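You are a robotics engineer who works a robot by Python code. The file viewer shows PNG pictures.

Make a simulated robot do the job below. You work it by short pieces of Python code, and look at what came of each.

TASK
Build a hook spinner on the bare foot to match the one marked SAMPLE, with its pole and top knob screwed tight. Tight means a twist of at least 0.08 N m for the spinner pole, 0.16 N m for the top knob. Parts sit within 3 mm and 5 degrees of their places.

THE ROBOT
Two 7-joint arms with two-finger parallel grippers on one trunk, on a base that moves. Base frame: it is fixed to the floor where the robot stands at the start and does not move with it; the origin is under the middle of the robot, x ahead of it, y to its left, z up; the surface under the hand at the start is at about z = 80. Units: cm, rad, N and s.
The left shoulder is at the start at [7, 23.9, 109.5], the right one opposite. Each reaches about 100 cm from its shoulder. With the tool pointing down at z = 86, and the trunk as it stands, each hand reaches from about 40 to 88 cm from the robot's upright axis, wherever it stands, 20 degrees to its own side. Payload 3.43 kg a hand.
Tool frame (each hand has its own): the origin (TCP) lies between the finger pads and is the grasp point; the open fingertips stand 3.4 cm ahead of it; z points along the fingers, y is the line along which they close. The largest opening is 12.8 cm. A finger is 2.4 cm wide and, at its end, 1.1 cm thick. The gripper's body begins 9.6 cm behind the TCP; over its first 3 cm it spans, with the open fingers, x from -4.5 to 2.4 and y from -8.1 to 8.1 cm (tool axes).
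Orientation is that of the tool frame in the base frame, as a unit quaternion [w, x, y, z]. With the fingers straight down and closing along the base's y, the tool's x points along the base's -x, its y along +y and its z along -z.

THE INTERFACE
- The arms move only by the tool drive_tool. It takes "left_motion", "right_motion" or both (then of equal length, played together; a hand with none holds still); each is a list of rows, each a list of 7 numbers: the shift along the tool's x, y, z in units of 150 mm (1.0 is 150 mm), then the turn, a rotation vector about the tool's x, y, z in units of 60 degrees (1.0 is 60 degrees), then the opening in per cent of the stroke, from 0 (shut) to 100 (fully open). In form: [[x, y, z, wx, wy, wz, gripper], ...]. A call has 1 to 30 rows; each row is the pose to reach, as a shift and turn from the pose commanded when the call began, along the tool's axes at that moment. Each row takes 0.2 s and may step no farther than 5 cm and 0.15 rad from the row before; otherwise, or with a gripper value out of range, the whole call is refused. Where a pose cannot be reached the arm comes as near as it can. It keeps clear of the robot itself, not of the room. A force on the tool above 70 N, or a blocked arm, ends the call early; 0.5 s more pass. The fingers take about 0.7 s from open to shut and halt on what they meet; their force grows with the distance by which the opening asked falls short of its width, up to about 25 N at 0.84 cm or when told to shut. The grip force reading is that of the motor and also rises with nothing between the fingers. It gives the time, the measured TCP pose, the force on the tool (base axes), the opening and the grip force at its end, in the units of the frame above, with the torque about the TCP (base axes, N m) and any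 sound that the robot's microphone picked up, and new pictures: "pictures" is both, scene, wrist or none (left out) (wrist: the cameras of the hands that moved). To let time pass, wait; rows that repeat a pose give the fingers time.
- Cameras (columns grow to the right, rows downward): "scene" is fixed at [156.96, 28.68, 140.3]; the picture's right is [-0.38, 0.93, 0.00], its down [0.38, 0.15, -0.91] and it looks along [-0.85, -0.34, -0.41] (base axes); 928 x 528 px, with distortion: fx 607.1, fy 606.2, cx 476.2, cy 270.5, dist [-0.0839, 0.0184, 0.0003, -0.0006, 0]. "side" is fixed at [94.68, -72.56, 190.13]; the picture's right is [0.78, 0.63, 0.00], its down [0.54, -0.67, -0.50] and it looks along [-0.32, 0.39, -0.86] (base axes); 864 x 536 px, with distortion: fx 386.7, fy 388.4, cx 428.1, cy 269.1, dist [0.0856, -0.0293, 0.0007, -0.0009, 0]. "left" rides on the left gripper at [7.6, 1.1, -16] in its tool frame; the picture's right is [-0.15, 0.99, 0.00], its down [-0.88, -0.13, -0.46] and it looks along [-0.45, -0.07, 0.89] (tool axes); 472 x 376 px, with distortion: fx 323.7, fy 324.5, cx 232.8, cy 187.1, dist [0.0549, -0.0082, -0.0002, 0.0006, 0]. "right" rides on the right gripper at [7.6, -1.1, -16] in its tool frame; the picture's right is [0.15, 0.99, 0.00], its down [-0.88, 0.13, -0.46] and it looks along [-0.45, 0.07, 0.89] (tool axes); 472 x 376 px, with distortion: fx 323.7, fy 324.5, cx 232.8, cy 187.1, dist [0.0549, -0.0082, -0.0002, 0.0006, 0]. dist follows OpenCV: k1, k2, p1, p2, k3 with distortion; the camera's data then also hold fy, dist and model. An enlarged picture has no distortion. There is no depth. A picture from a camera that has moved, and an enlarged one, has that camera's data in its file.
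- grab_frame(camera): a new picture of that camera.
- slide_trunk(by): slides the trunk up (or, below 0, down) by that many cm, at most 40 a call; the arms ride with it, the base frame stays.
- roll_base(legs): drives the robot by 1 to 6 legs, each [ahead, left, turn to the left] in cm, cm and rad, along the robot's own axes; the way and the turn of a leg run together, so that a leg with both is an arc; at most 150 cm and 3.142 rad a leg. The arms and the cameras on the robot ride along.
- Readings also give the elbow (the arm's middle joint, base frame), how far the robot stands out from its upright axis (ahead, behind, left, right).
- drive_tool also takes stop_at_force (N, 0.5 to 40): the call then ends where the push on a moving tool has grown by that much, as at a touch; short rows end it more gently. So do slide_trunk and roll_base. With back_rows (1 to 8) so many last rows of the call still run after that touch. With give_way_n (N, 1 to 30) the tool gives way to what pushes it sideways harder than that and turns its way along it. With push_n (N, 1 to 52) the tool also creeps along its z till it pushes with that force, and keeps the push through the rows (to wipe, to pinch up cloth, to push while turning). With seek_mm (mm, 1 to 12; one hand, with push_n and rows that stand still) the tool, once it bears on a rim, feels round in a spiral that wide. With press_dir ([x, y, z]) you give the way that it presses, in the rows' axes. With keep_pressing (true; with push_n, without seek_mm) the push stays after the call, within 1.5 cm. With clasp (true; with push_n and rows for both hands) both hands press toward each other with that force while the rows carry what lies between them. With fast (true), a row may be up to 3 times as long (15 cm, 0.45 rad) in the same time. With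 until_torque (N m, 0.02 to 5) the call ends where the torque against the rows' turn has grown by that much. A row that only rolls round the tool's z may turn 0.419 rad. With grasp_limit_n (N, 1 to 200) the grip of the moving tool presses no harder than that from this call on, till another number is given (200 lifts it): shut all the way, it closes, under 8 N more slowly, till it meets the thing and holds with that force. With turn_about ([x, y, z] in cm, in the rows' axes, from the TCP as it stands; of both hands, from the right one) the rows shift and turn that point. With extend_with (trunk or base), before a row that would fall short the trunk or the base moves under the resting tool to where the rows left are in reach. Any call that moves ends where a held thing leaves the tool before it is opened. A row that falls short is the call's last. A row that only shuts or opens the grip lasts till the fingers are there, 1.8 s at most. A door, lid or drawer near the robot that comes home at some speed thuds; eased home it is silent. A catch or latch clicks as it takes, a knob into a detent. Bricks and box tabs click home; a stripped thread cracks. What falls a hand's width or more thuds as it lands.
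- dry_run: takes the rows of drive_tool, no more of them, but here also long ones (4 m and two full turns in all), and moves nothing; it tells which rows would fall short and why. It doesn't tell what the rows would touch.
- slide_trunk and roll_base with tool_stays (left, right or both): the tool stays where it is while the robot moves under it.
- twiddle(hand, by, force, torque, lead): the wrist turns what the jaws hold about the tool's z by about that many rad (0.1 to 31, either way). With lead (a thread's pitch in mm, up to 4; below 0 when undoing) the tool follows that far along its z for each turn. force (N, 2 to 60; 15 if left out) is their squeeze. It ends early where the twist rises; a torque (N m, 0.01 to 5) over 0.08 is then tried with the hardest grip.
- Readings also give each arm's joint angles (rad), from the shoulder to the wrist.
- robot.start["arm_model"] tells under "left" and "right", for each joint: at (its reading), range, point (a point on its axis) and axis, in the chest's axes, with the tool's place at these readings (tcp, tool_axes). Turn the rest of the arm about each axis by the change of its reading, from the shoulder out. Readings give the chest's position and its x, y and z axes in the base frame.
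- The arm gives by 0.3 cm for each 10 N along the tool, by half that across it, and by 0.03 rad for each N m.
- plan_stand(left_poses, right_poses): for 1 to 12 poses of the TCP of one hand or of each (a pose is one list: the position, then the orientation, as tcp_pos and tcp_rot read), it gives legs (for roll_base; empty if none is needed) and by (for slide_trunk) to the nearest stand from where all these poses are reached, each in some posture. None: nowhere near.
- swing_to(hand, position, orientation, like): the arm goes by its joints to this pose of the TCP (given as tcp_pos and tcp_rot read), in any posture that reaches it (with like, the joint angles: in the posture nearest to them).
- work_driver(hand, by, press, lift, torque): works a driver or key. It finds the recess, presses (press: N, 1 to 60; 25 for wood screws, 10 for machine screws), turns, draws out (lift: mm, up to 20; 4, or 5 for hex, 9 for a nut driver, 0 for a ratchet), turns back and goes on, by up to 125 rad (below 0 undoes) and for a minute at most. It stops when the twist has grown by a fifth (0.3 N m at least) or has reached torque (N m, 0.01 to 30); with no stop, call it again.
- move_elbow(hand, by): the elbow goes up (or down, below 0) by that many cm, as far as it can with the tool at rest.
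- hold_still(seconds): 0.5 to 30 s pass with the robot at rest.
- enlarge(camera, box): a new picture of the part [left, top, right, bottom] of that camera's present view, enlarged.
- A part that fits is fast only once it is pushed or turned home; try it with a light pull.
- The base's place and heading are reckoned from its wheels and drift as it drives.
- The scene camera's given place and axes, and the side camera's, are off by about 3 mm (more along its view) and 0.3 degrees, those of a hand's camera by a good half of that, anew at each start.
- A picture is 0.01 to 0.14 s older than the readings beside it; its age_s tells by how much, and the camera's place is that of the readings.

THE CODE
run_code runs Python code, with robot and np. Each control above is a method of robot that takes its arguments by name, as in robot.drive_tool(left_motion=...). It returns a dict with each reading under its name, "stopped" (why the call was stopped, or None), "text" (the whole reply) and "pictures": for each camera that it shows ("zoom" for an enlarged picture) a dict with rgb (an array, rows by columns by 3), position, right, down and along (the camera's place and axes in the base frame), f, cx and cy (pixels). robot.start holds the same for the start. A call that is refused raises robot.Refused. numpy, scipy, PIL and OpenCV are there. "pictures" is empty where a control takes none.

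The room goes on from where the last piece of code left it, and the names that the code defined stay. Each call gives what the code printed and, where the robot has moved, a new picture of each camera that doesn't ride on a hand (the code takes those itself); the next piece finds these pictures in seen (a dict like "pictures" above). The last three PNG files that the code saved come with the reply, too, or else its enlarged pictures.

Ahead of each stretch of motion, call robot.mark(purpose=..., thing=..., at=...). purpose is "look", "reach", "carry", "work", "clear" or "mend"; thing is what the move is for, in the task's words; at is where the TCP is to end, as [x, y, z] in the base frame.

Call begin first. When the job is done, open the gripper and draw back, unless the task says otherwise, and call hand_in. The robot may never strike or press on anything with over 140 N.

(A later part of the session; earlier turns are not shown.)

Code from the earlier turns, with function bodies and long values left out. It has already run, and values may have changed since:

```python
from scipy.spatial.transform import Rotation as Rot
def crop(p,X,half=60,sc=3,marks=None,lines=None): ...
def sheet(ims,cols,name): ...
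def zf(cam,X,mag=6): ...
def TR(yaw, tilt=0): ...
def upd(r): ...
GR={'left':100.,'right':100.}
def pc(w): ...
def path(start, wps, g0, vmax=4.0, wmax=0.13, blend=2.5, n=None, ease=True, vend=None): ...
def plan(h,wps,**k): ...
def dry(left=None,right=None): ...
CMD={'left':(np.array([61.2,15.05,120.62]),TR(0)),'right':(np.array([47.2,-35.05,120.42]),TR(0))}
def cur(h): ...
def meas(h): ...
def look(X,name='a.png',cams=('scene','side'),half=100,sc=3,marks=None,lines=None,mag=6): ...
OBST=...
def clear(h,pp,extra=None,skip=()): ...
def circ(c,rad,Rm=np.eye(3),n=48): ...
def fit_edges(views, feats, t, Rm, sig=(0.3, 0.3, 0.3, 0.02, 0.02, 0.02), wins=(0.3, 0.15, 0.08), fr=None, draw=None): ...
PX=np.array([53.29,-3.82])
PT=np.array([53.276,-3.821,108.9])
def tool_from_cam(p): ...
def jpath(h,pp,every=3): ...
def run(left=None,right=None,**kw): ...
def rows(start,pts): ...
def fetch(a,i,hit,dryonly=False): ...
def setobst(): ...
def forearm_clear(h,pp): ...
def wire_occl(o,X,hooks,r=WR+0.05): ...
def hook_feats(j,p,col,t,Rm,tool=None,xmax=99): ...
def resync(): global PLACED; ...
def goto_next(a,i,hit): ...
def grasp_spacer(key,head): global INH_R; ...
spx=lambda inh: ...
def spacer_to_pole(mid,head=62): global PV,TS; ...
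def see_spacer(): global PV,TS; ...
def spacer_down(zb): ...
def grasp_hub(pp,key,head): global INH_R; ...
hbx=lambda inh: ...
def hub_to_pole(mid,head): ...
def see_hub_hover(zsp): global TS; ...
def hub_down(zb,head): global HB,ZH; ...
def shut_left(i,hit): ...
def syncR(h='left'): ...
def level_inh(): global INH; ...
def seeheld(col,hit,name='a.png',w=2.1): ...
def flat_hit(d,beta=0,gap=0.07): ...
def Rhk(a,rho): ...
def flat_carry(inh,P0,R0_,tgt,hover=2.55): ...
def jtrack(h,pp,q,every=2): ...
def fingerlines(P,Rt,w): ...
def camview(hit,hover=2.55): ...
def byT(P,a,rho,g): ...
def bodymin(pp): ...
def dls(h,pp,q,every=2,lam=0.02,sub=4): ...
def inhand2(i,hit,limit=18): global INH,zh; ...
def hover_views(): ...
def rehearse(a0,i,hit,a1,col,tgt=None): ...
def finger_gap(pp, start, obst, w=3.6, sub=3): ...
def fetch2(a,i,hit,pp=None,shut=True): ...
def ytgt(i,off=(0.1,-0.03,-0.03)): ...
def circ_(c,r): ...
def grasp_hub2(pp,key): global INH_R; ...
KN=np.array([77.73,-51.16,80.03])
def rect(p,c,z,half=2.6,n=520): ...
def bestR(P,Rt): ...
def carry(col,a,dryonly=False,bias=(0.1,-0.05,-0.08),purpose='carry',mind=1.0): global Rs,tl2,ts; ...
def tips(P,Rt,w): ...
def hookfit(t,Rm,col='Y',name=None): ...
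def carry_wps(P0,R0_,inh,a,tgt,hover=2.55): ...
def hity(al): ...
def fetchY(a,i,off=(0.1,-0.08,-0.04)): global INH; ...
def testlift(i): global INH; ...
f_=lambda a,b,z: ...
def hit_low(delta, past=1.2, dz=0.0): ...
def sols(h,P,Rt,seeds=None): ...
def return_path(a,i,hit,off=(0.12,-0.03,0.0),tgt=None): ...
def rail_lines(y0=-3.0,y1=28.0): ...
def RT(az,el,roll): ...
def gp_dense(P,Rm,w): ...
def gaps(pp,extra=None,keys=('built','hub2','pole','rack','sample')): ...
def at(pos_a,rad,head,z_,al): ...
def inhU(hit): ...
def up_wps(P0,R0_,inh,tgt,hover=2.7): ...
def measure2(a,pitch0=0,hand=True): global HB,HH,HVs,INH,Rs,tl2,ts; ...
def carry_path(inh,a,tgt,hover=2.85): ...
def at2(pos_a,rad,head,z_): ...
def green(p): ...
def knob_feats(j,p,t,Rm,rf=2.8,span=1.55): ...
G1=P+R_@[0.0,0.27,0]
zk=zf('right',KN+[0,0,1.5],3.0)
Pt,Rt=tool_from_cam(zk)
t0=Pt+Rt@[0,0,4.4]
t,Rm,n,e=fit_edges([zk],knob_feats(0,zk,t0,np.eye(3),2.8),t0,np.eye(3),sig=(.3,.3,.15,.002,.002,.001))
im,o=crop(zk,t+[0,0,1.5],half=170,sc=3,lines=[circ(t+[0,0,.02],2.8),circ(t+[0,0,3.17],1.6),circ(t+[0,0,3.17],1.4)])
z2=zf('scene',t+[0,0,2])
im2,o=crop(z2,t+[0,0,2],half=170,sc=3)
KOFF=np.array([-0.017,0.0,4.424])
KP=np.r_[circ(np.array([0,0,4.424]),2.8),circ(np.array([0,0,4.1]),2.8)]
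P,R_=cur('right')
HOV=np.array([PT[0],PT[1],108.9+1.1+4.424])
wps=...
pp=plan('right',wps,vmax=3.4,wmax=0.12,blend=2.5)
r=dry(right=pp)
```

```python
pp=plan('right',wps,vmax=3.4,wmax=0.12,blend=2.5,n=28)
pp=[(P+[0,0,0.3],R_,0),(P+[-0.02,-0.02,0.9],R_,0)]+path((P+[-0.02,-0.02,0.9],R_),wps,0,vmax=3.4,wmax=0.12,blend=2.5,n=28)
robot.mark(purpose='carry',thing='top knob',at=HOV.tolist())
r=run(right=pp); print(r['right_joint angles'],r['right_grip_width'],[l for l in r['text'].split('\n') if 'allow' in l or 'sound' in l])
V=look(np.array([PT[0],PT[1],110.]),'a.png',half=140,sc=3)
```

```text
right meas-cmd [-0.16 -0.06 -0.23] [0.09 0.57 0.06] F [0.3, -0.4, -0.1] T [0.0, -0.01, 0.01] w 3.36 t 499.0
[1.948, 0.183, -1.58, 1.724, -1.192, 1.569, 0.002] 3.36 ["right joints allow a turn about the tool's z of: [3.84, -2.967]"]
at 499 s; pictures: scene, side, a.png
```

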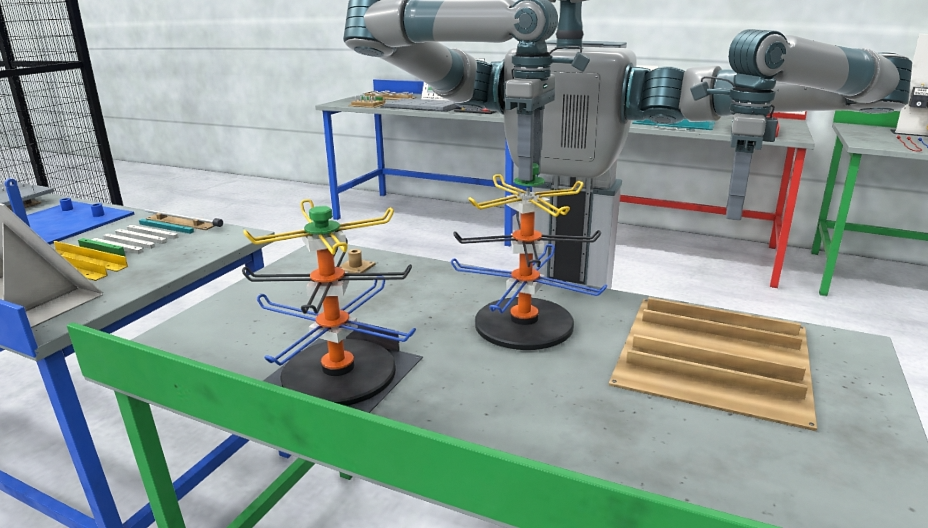

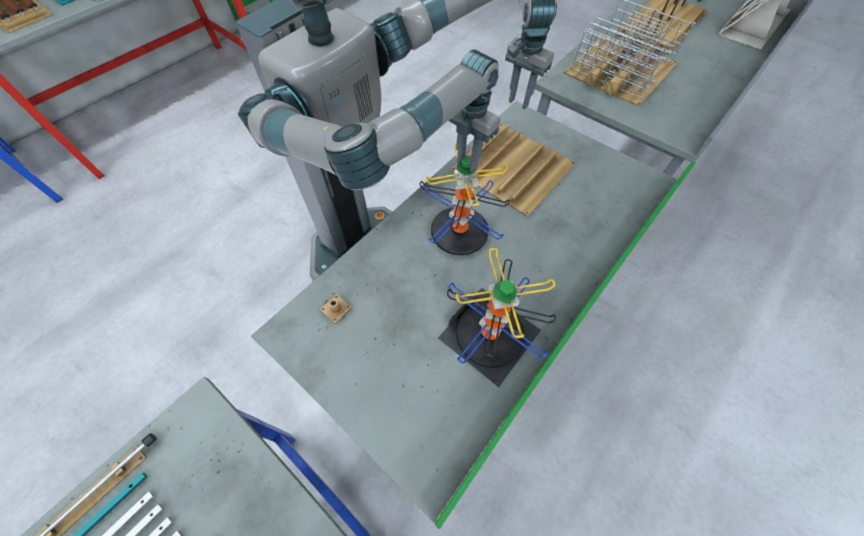

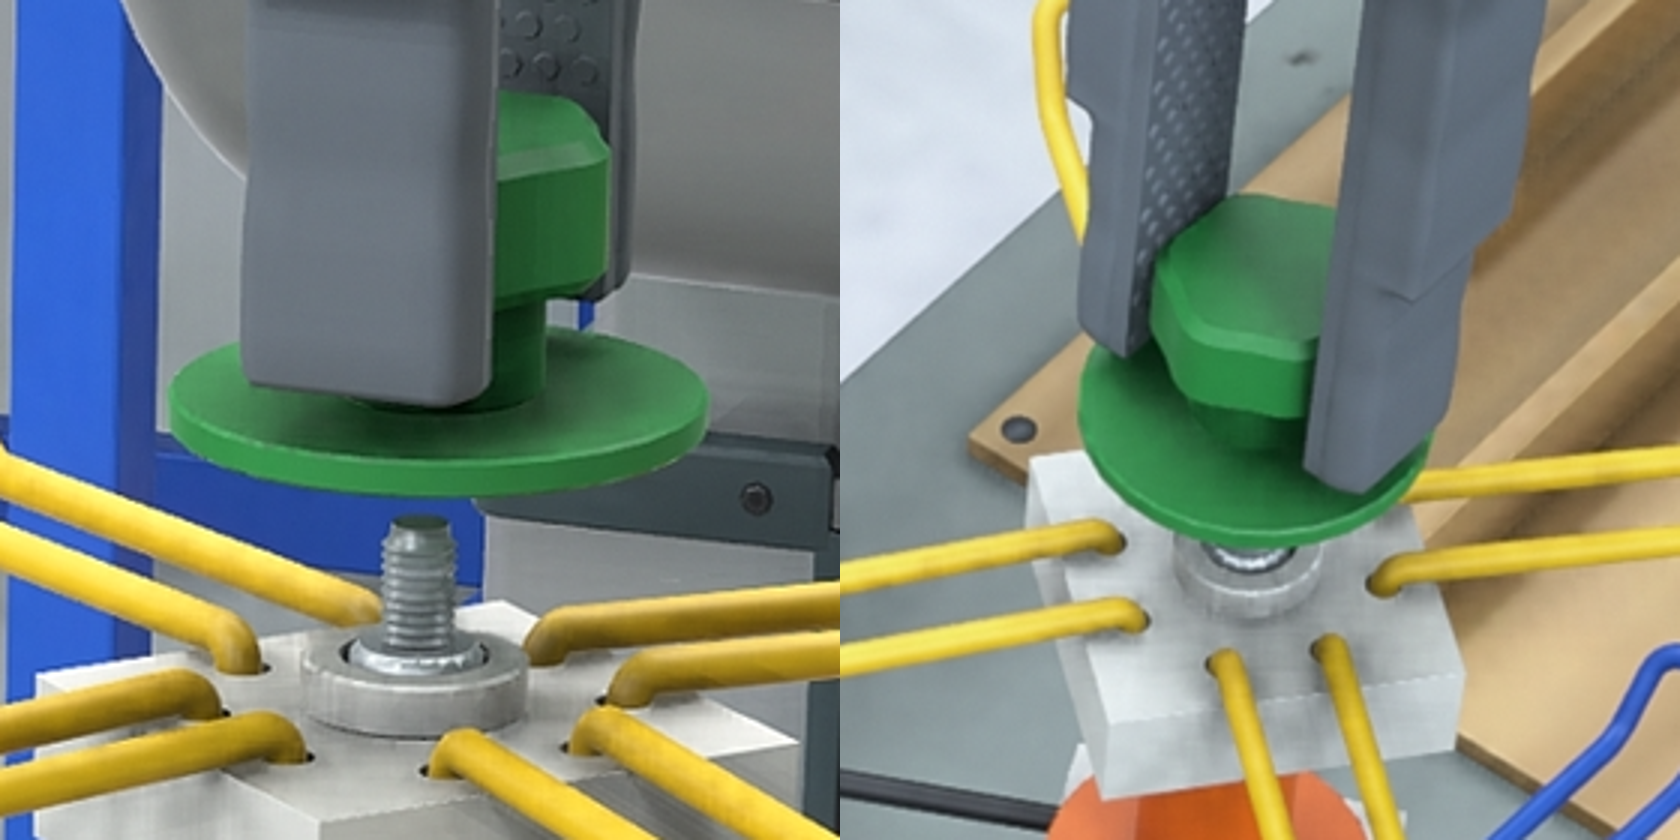

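```python
def see_knob(t0,rf=2.8,name='a.png',sig=(.4,.4,.4,.03,.03,.001)):
    vs=[zf(c,t0) for c in ('scene','side')]
    F=knob_feats(0,vs[0],t0,np.eye(3),rf)+knob_feats(1,vs[1],t0,np.eye(3),rf)
    t,Rm,n,e=fit_edges(vs,F,t0,np.eye(3),sig=sig,wins=(0.35,0.15,0.08))
    print('knob',t,'axis lean',np.degrees(Rm[:2,2]).round(2),n,e,'minus PT',t-np.array(PT))
    L=[circ(np.zeros(3),rf)@Rm.T+t,circ(np.array([0,0,.3]),rf)@Rm.T+t,circ(np.array(PT),0.3),np.array([t,t+Rm[:,2]*3.17]),circ(np.array([PT[0],PT[1],107.55]),1.2)]
    sheet([crop(v,t,half=140,sc=3,lines=L)[0] for v in vs],2,name)
    return t,Rm
t0=HOV-[0,0,4.5]
tk,Rk=see_knob(t0); tk,Rk=see_knob(tk)
zk=zf('right',tk+[0,0,1.5],3.0); Pt,Rt=tool_from_cam(zk); print('tool',Pt,np.degrees(-Rt[:2,2]))
t0=Pt+Rt@KOFF; Rf=Rt@np.diag([-1,1,-1.])
t,Rm,n,e=fit_edges([zk],knob_feats(0,zk,t0,Rf,2.8),t0,Rf,sig=(.3,.3,.15,.002,.002,.001)); print(t,Rt.T@(t-Pt),n,e)
im,o=crop(zk,t+[0,0,0],half=180,sc=3,lines=[circ(t+[0,0,.02],2.8)]); sheet([im],1,'b.png')
```

```text
knob [ 53.105  -3.705 109.976] axis lean [ 1.08 -0.37] [50, 25, 50, 6] 0.009 minus PT [-0.171  0.116  1.076]
knob [ 53.103  -3.703 109.976] axis lean [ 1.08 -0.38] [50, 25, 50, 6] 0.01 minus PT [-0.173  0.118  1.076]
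tool [ 53.225  -3.678 114.305] [0.349 0.01 ]
[ 53.201  -3.721 109.828] [-0.041  0.004  4.477] [40, 10] 0.009
at 499 s; pictures: a.png, b.png
```

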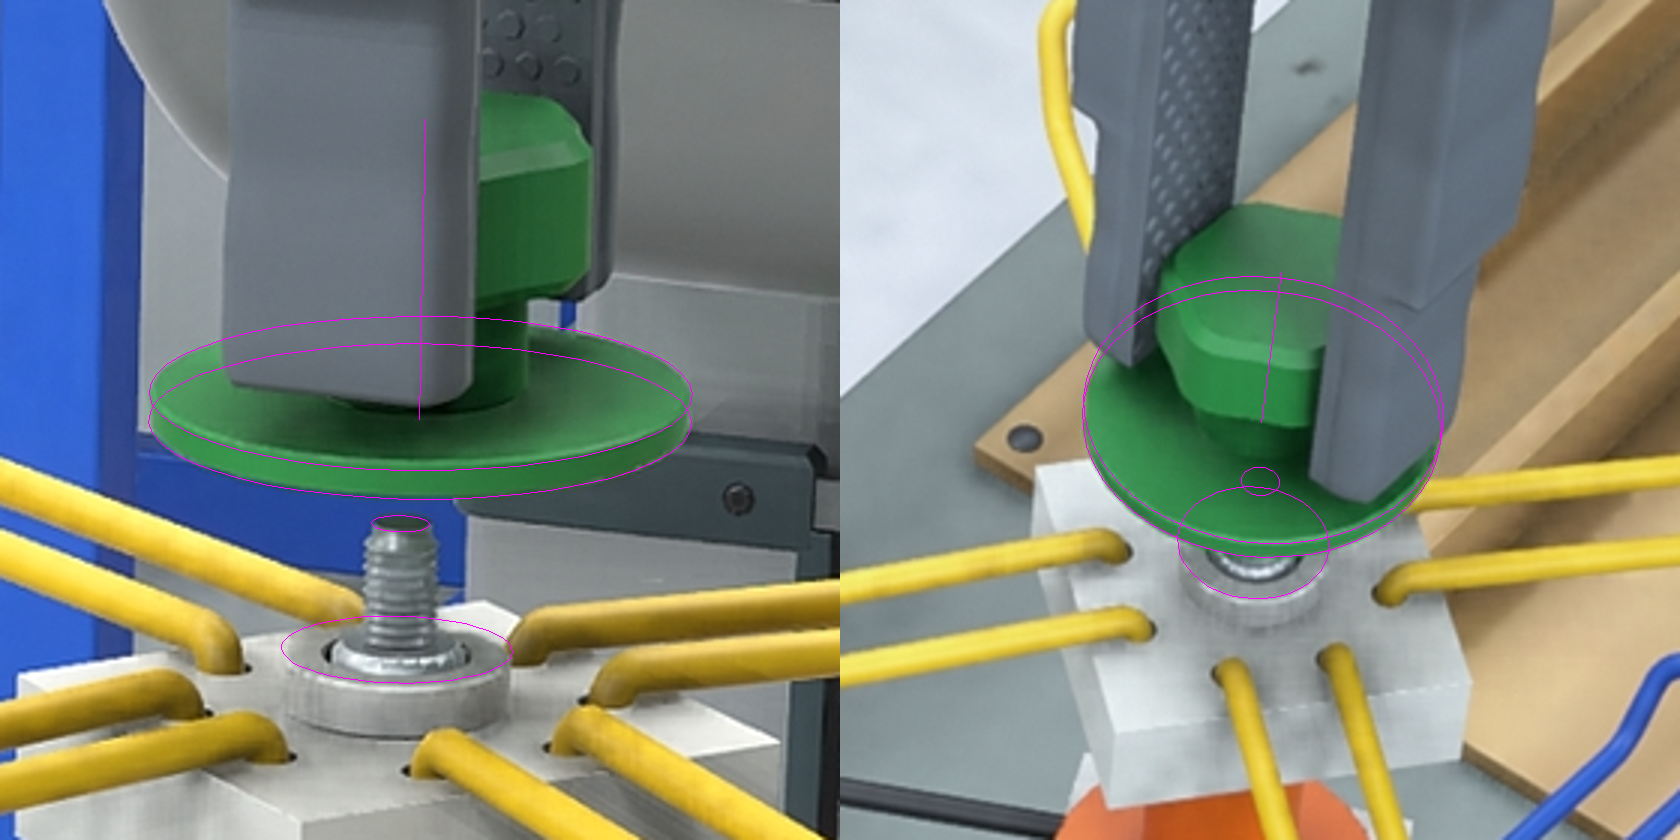

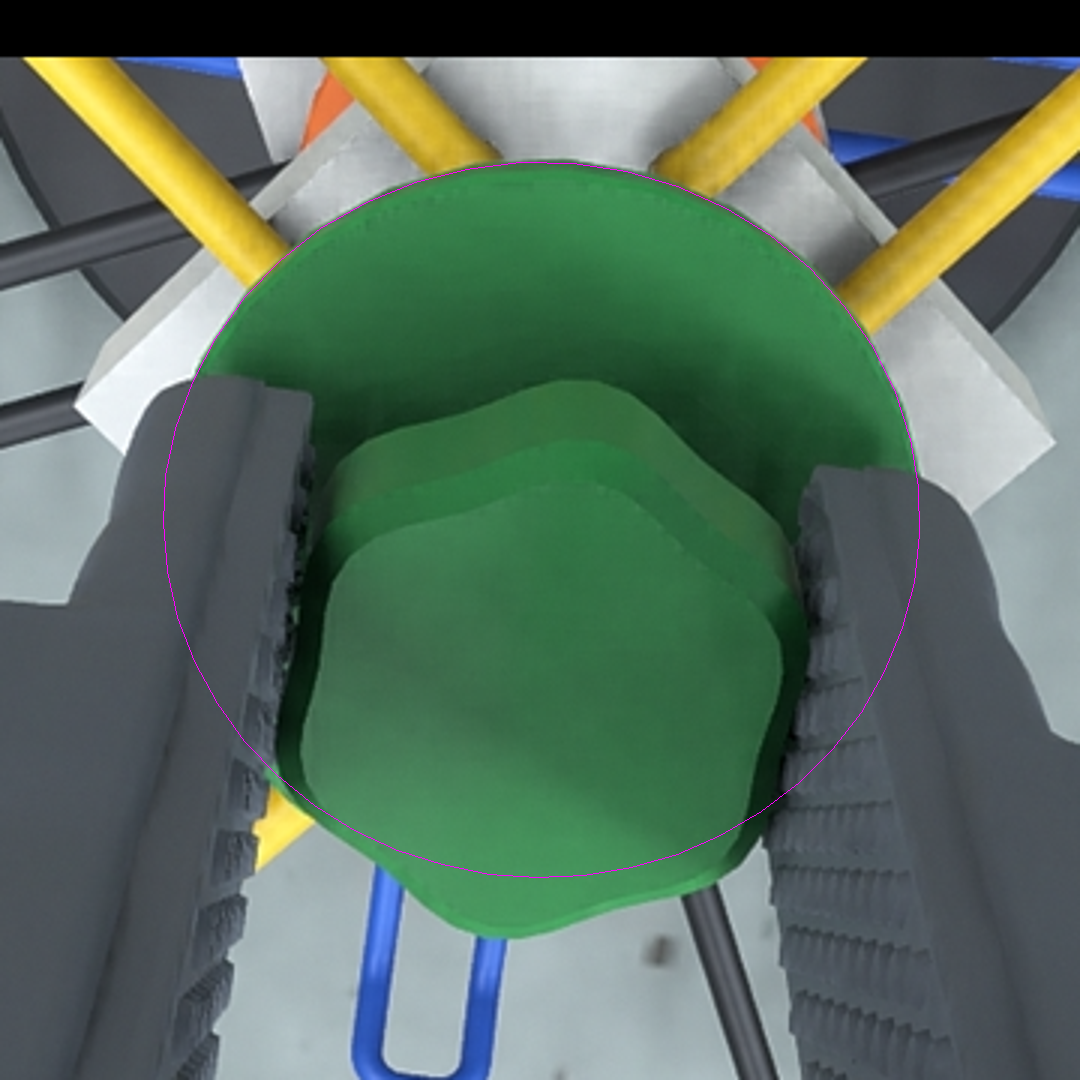

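```python
P,R_=cur('right')
dR=Rot.from_rotvec(np.radians([-0.25,-0.8,0])).as_matrix(); R1=dR@R_
kb=P+R_@KOFF; kb1=kb+[0.172,-0.117,-0.85]; P1=kb1-R1@KOFF
robot.mark(purpose='carry',thing='top knob',at=P1.tolist())
pp=[(P+(P1-P)*[.7,.7,.35],R1,0),(P+(P1-P)*[1,1,.75],R1,0),(P1,R1,0)]
r=run(right=pp)
tk,Rk=see_knob(np.array([PT[0],PT[1],109.12]))
```

```text
right meas-cmd [-0.08 -0.09 -0.23] [-0.16  0.4   0.05] F [0.0, -0.1, -0.4] T [-0.01, -0.02, 0.0] w 3.36 t 500.0
knob [ 53.279  -3.902 109.032] axis lean [ 0.5  -0.04] [50, 25, 50, 6] 0.008 minus PT [ 0.003 -0.081  0.132]
at 500 s; pictures: scene, side, a.png
```

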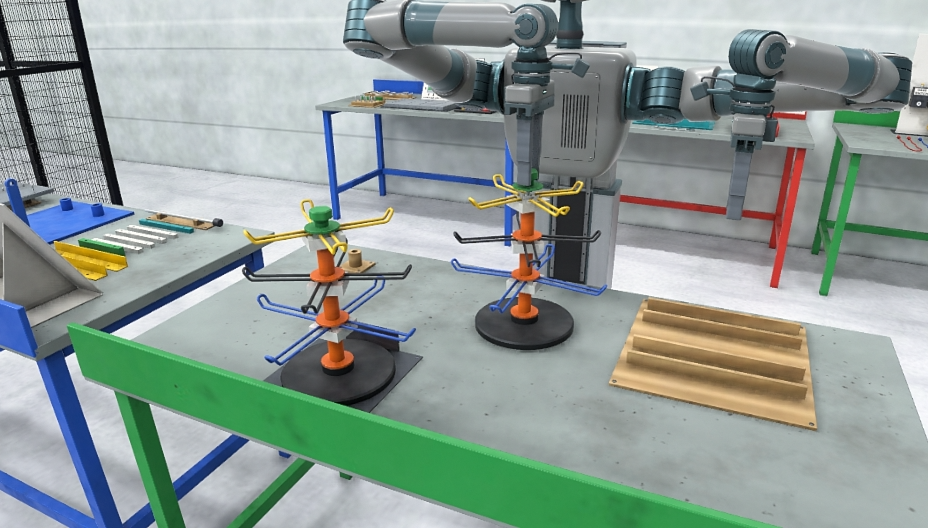

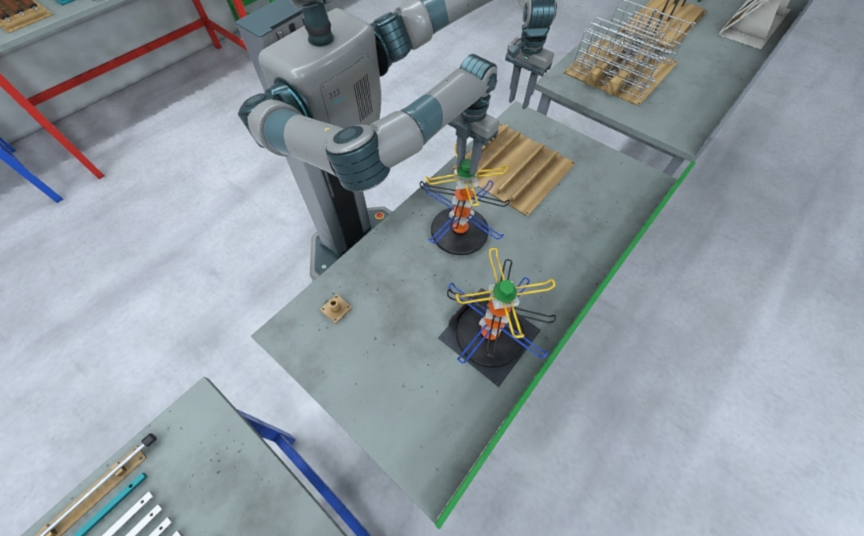

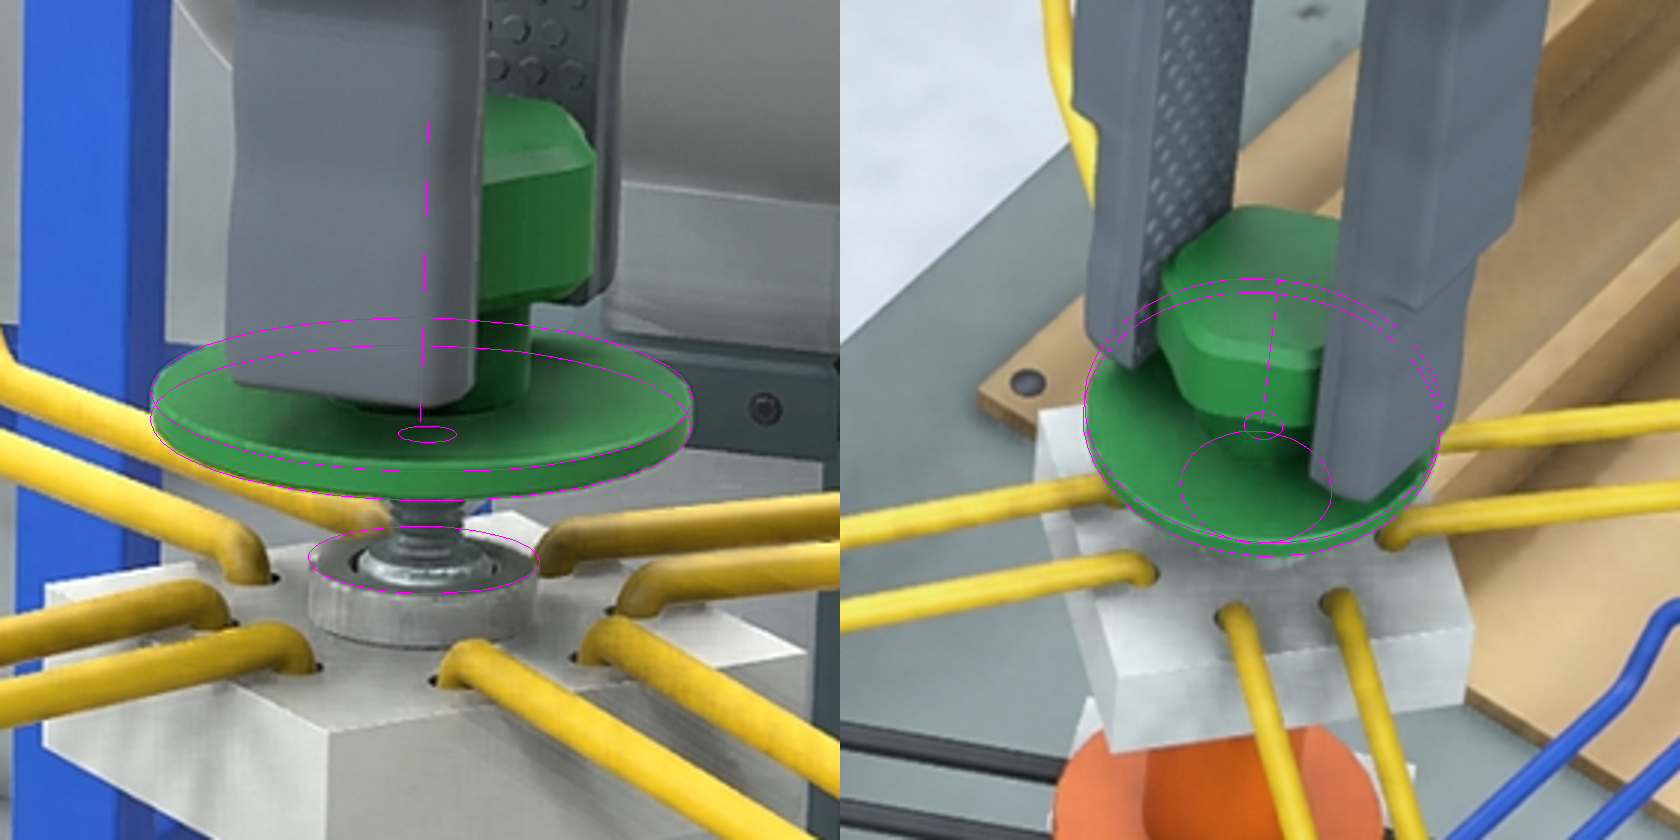

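```python
P,R_=cur('right')
pp=[(P+[0,0.065,-0.08*k],R_,0) for k in range(1,15)]
robot.mark(purpose='carry',thing='top knob',at=(P+[0,0.065,-0.5]).tolist())
r=run(right=pp,stop_at_force=3.0); print(r['text'][:600])
tk,Rk=see_knob(np.array([PT[0],PT[1],109.03+cur('right')[0][2]-P[2]]))
```

```text
STOP stopped in row 14 (right hand): the force on the tool changed by as much as was asked; the commanded pose now lies on the row's line, as far along as the tool got
right meas-cmd [ 0.02 -0.08 -0.  ] [-0.08  0.64  0.05] F [-1.2, 1.1, 0.2] T [-0.02, 0.16, 0.01] w 3.36 t 503.4
time_s: 503.4
left_tcp_pos: [48.05, 32.19, 109.9]
left_tcp_rot: [-0.001, 0.709, -0.705, -0.001]
left_wrist_force: [-0.2, 0.0, 0.5]
left_wrist_torque: [-0.03, 0.01, 0.0]
left_grip_width: 4.04
left_grip_force: 0.1
left_joint angles: [2.061, 1.265, -1.778, 2.115, -1.318, 1.719, -0.714]
left_elbow: [23.16, 54.54, 127.78]
right_tcp_pos: [53.41, -3.93, 112.52]
right_tcp_rot: [0.003, 0.719, 0.695, -0.001]
right_wrist_force: [-1.2, 1.1, 0.2]
right_wrist_torque: [-0.02, 0.16, 0.01]
right_grip_width: 3.36
right_grip_force: 24.6
right_joint angles: [1.927, 0.182, -1.599, 1.742, -1.225, 1.552, 0.014]
righ
knob [ 53.261  -3.828 108.189] axis lean [1.29 0.16] [50, 26, 50, 6] 0.018 minus PT [-0.015 -0.007 -0.711]
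at 503 s; pictures: scene, side, a.png
```

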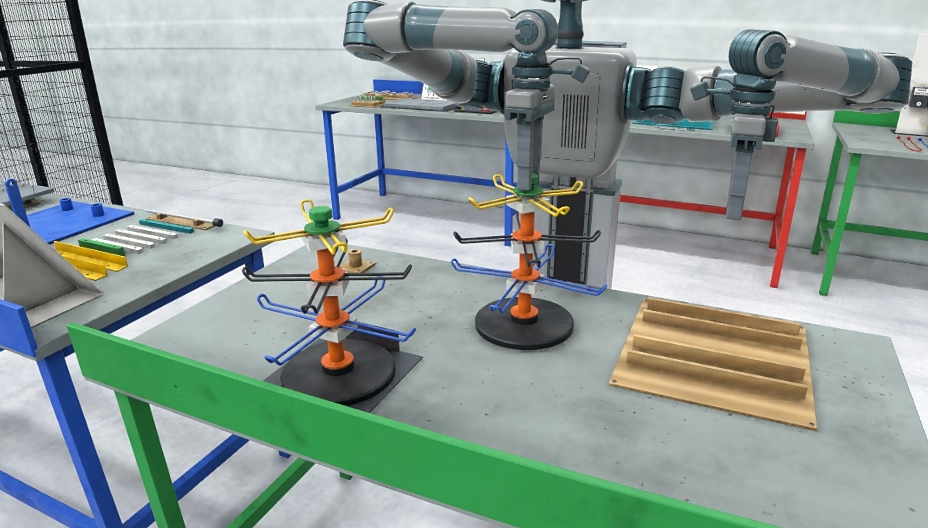

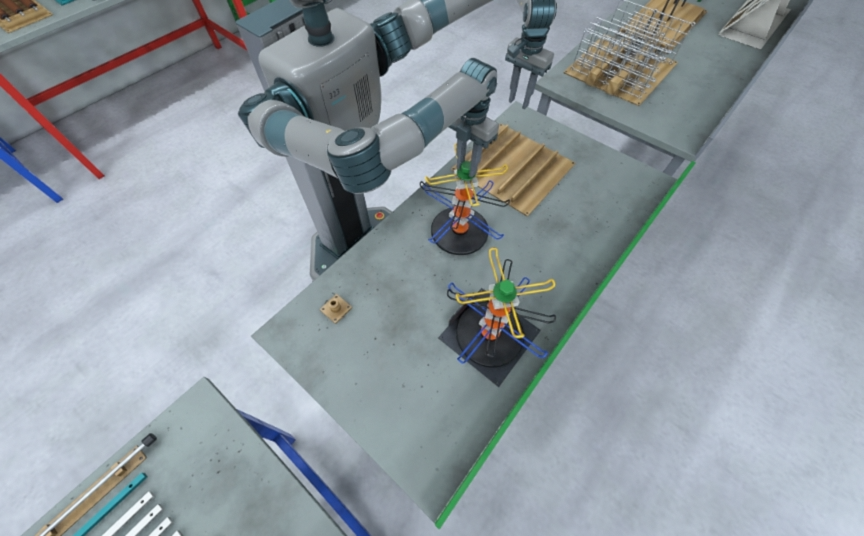

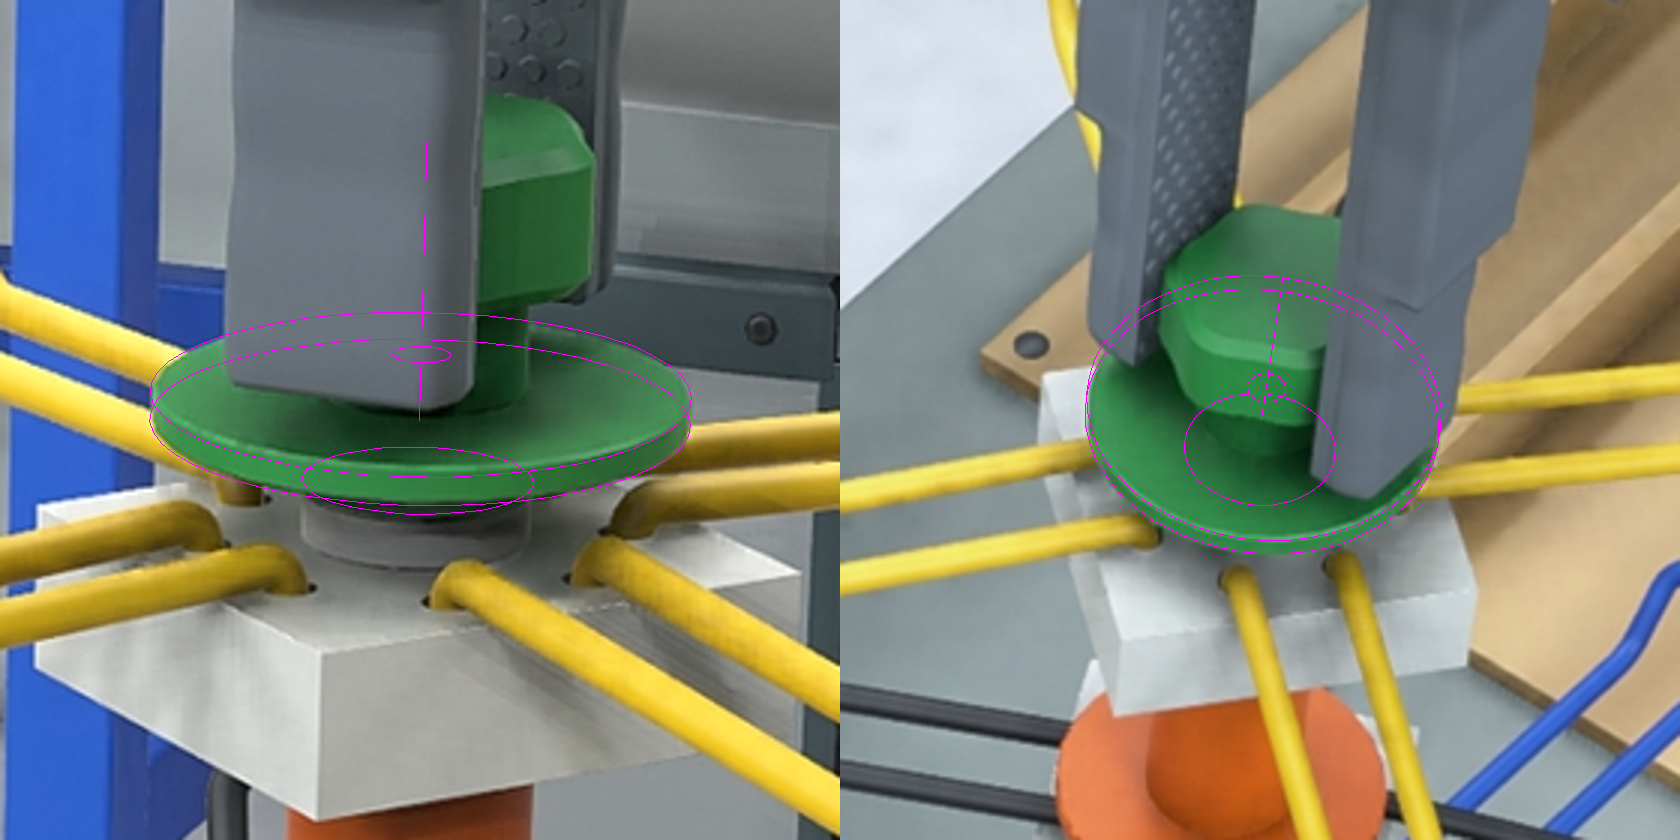

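```python
FOOT1={c:zf(c,np.array([PX[0],PX[1],81.5]),4) for c in ('scene','side')}
robot.mark(purpose='work',thing='top knob',at=[PT[0],PT[1],111.95])
r=upd(robot.twiddle(hand='right',by=20,lead=1.25,torque=0.22)); print(r['stopped']); print('\n'.join(l for l in r['text'].split('\n') if not l.startswith('left')))
CMD['right']=meas('right'); GR['right']=pc(r['right_grip_width'])
tk,Rk=see_knob(np.array([PT[0],PT[1],107.85]))
```

```text
None
time_s: 566.5
right_tcp_pos: [53.21, -3.95, 112.16]
right_tcp_rot: [0.001, -0.561, 0.828, -0.002]
right_wrist_force: [0.1, -0.1, -0.8]
right_mean force: [0.02, 0.03, -0.19]
right_wrist_torque: [0.01, 0.02, -0.03]
right_grip_width: 5.17
right_grip_force: 0.1
right_joint angles: [2.482, -0.056, -2.328, 1.751, -0.55, 0.939, 3.011]
right_elbow: [36.95, -28.53, 153.65]
trunk travel left (down, up): [-69.2, 24.8]
robot x, y, heading: [2.37, -9.38, -0.002]
stands out: [58.1, 29.9, 71.8, 30.5]
chest position: [2.38, -9.02, 121.14]
chest axes: [[1.0, 0.0005, -0.0033], [-0.0005, 1.0, -0.0021], [0.0033, 0.0021, 1.0]]
fingers rolled: 19.199
strokes: 7
knob [ 53.306  -3.821 107.807] axis lean [0.92 0.24] [50, 20, 33, 12] 0.017 minus PT [ 0.03   0.    -1.093]
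at 567 s; pictures: scene, side, a.png
```

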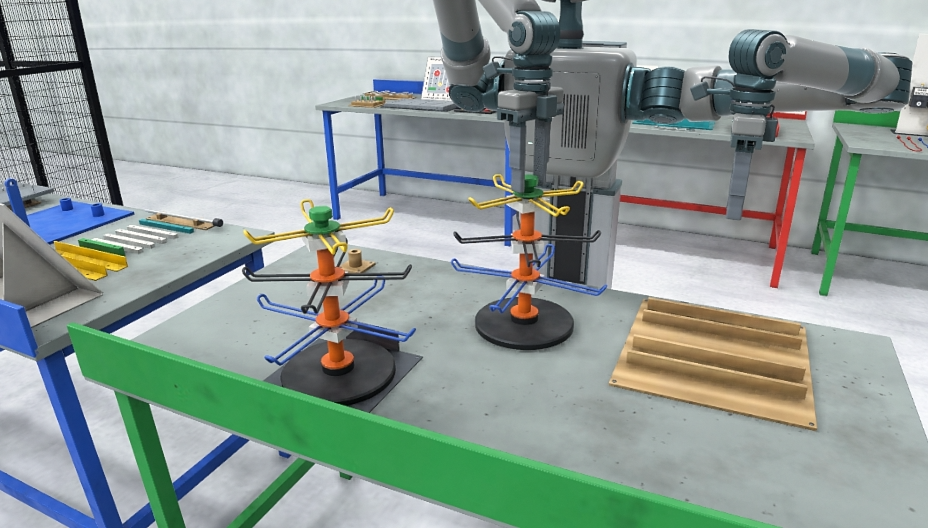

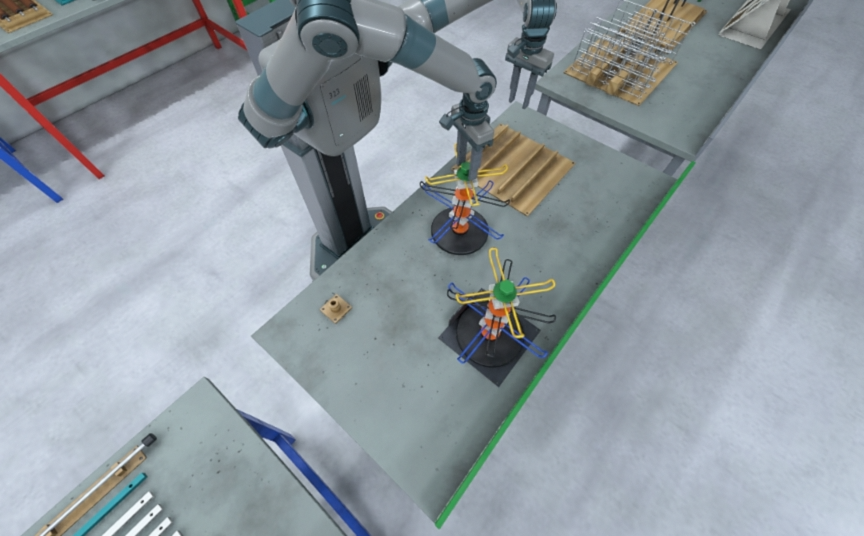

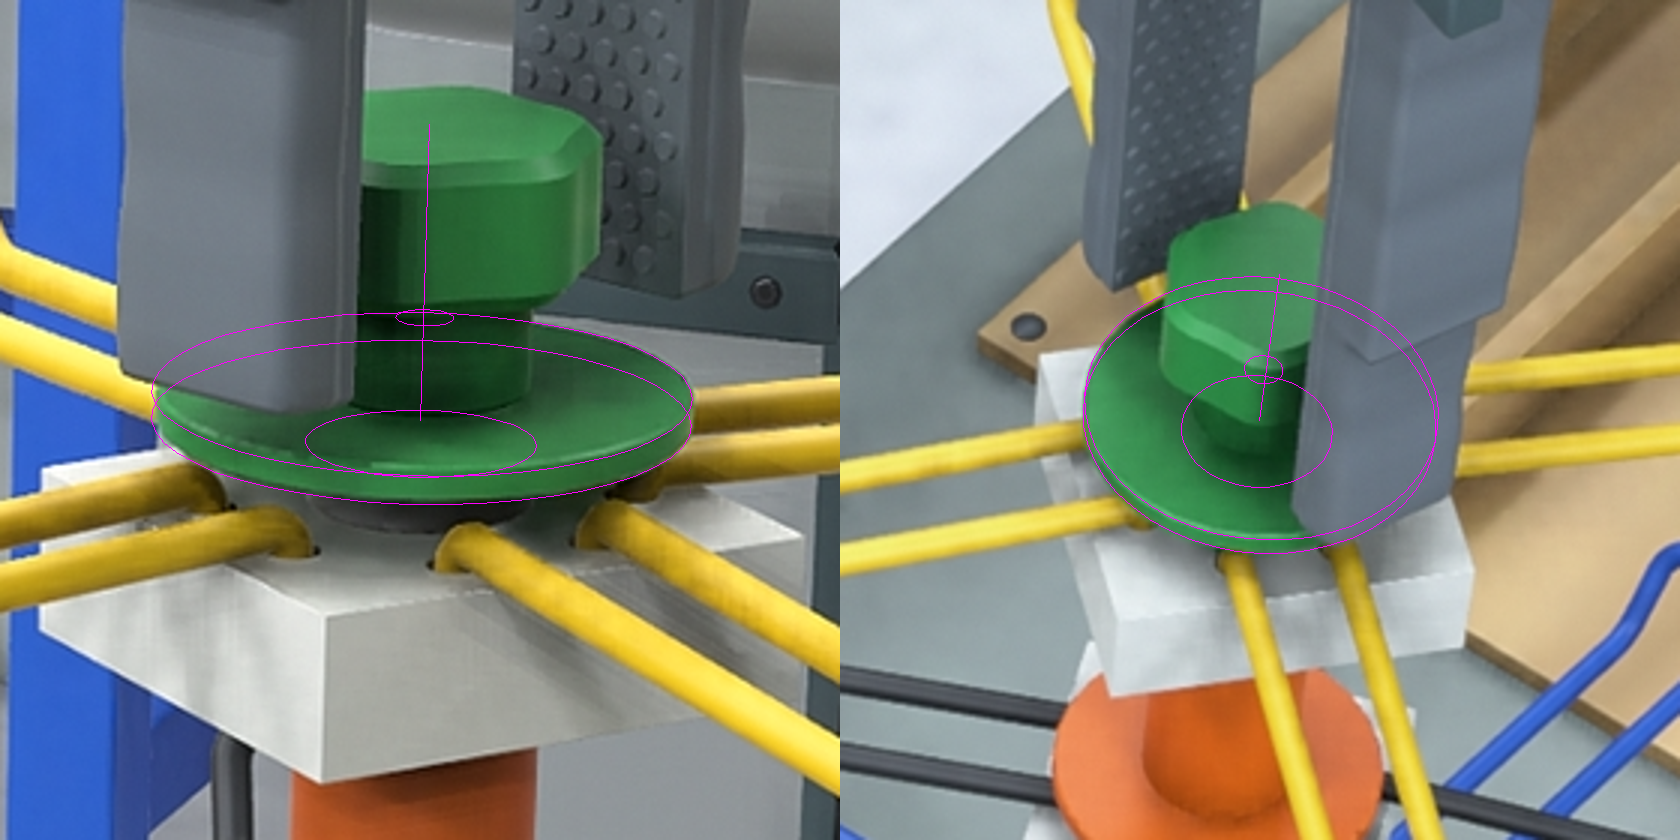

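```python
robot.mark(purpose='work',thing='top knob',at=[PT[0],PT[1],111.92])
r=upd(robot.twiddle(hand='right',by=18,lead=1.25,torque=0.22)); print(r['stopped']); print('\n'.join(l for l in r['text'].split('\n') if not l.startswith('left')))
CMD['right']=meas('right'); GR['right']=pc(r['right_grip_width'])
tk,Rk=see_knob(np.array([PT[0],PT[1],107.6]))
```

```text
the twist at the wrist rose to the torque asked for
time_s: 601.5
right_tcp_pos: [53.44, -3.96, 112.03]
right_tcp_rot: [0.003, 0.955, -0.298, 0.005]
right_wrist_force: [0.6, 0.6, -0.5]
right_mean force: [-0.31, 0.03, -0.21]
right_wrist_torque: [0.02, 0.01, -0.01]
right_grip_width: 5.18
right_grip_force: 0.1
right_joint angles: [2.206, 0.12, -1.962, 1.747, -0.974, 1.227, 1.998]
right_elbow: [44.52, -35.21, 145.5]
trunk travel left (down, up): [-69.2, 24.8]
robot x, y, heading: [2.37, -9.38, -0.002]
stands out: [60.6, 29.9, 71.7, 32.7]
chest position: [2.41, -9.05, 121.14]
chest axes: [[1.0, 0.0005, -0.0035], [-0.0005, 1.0, -0.0019], [0.0035, 0.0019, 1.0]]
fingers rolled: 5.341
strokes: 4
stopped: the twist at the wrist rose to the torque asked for
knob [ 53.205  -3.814 107.689] axis lean [ 1.9  -0.21] [50, 20, 40, 13] 0.013 minus PT [-0.071  0.007 -1.211]
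at 602 s; pictures: scene, side, a.png
```

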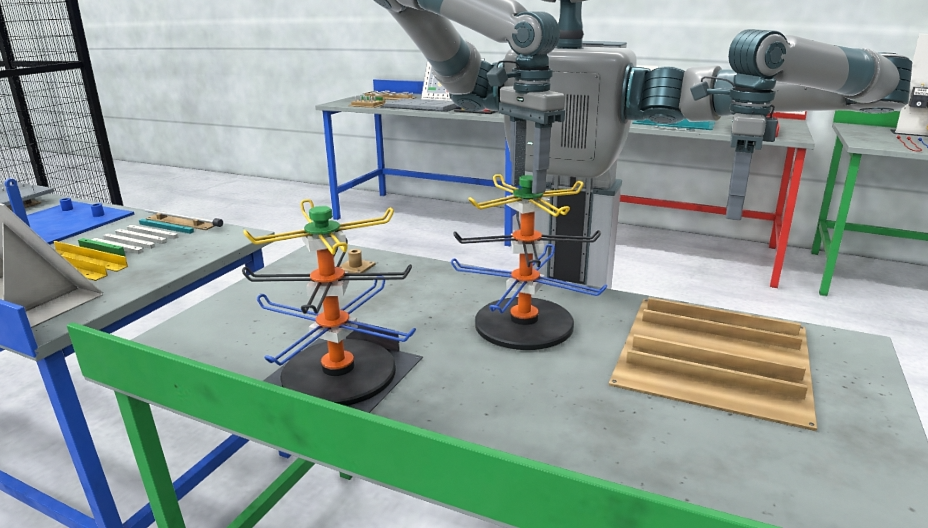

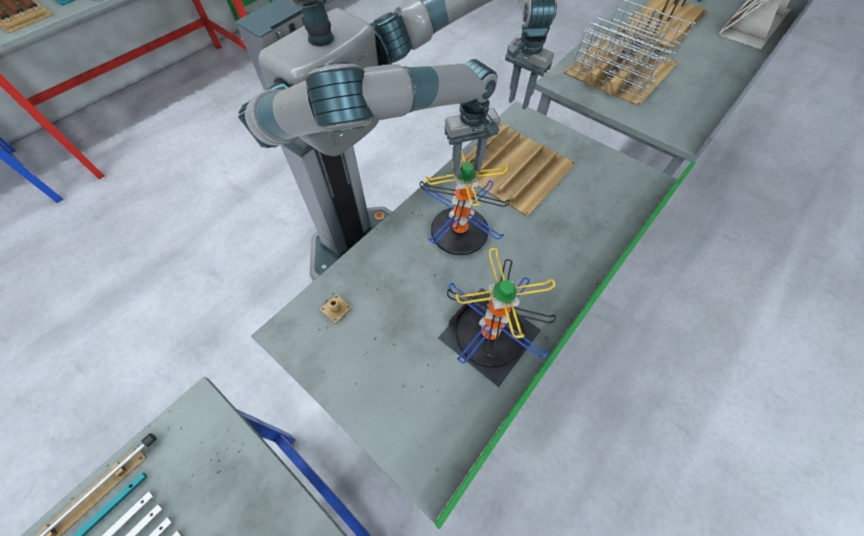

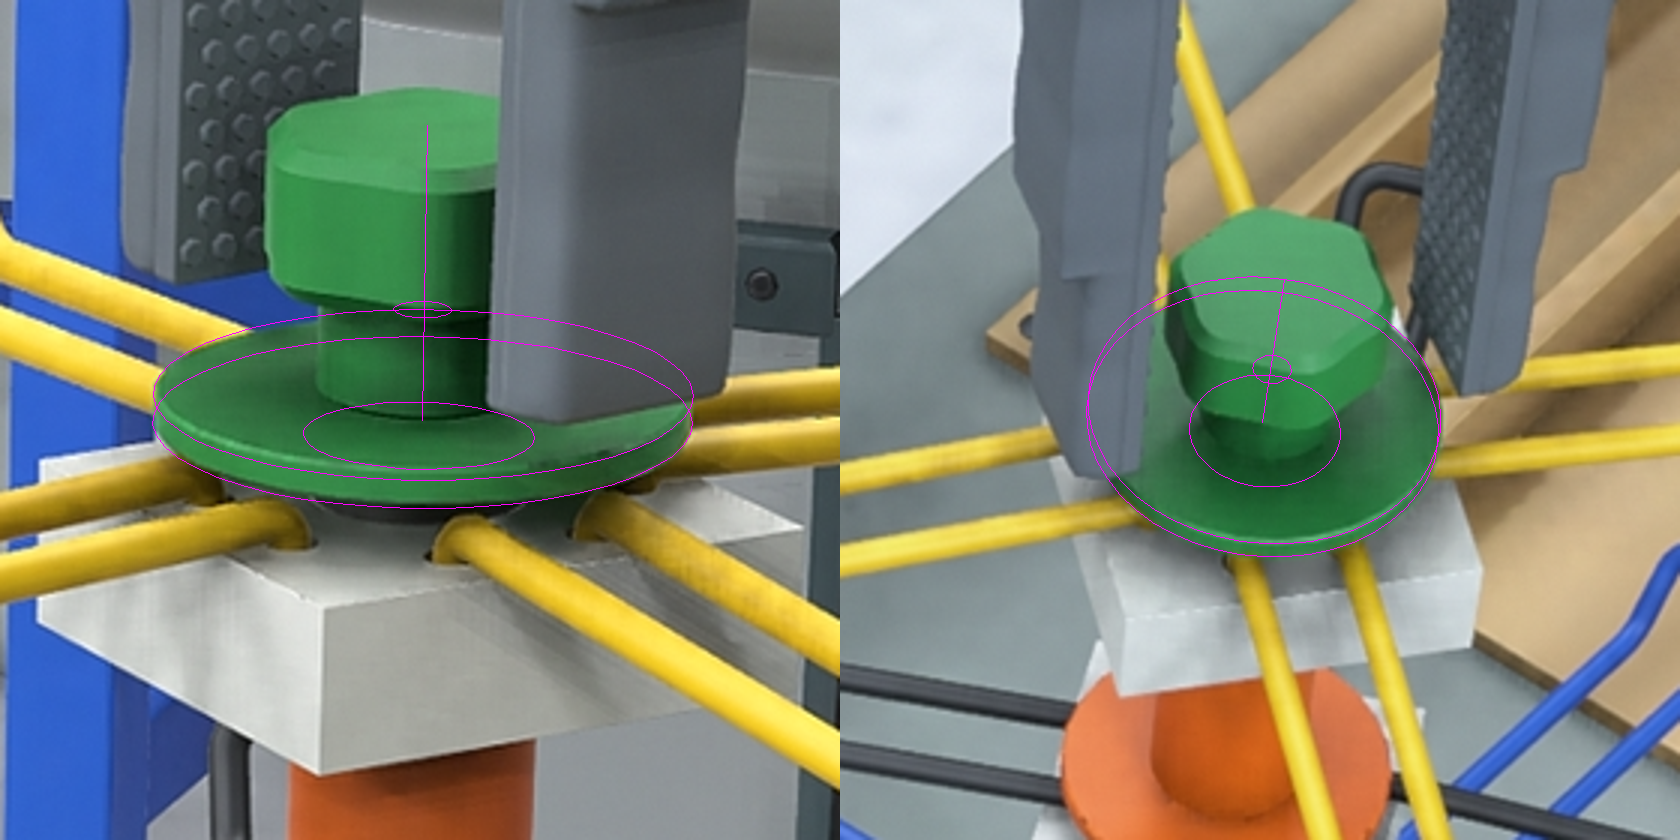

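```python
ts,Rs=see_knob(np.array([82.63,-28.49,107.6]),name='b.png')
ts,Rs=see_knob(ts,name='b.png')
tk,Rk=see_knob(np.array([PT[0],PT[1],107.7]),sig=(.4,.4,.4,.002,.002,.001))
ts2,Rs2=see_knob(ts,name='b.png',sig=(.4,.4,.4,.002,.002,.001))
```

```text
knob [ 82.606 -28.475 107.655] axis lean [0.56 0.5 ] [50, 38, 50, 29] 0.021 minus PT [ 29.33  -24.654  -1.245]
knob [ 82.605 -28.477 107.662] axis lean [0.67 0.42] [50, 38, 50, 29] 0.022 minus PT [ 29.329 -24.656  -1.238]
knob [ 53.21   -3.817 107.682] axis lean [ 1.72 -0.03] [50, 20, 40, 16] 0.013 minus PT [-0.066  0.004 -1.218]
knob [ 82.609 -28.475 107.662] axis lean [0.66 0.32] [50, 37, 50, 29] 0.021 minus PT [ 29.333 -24.654  -1.238]
at 602 s; pictures: a.png, b.png
```

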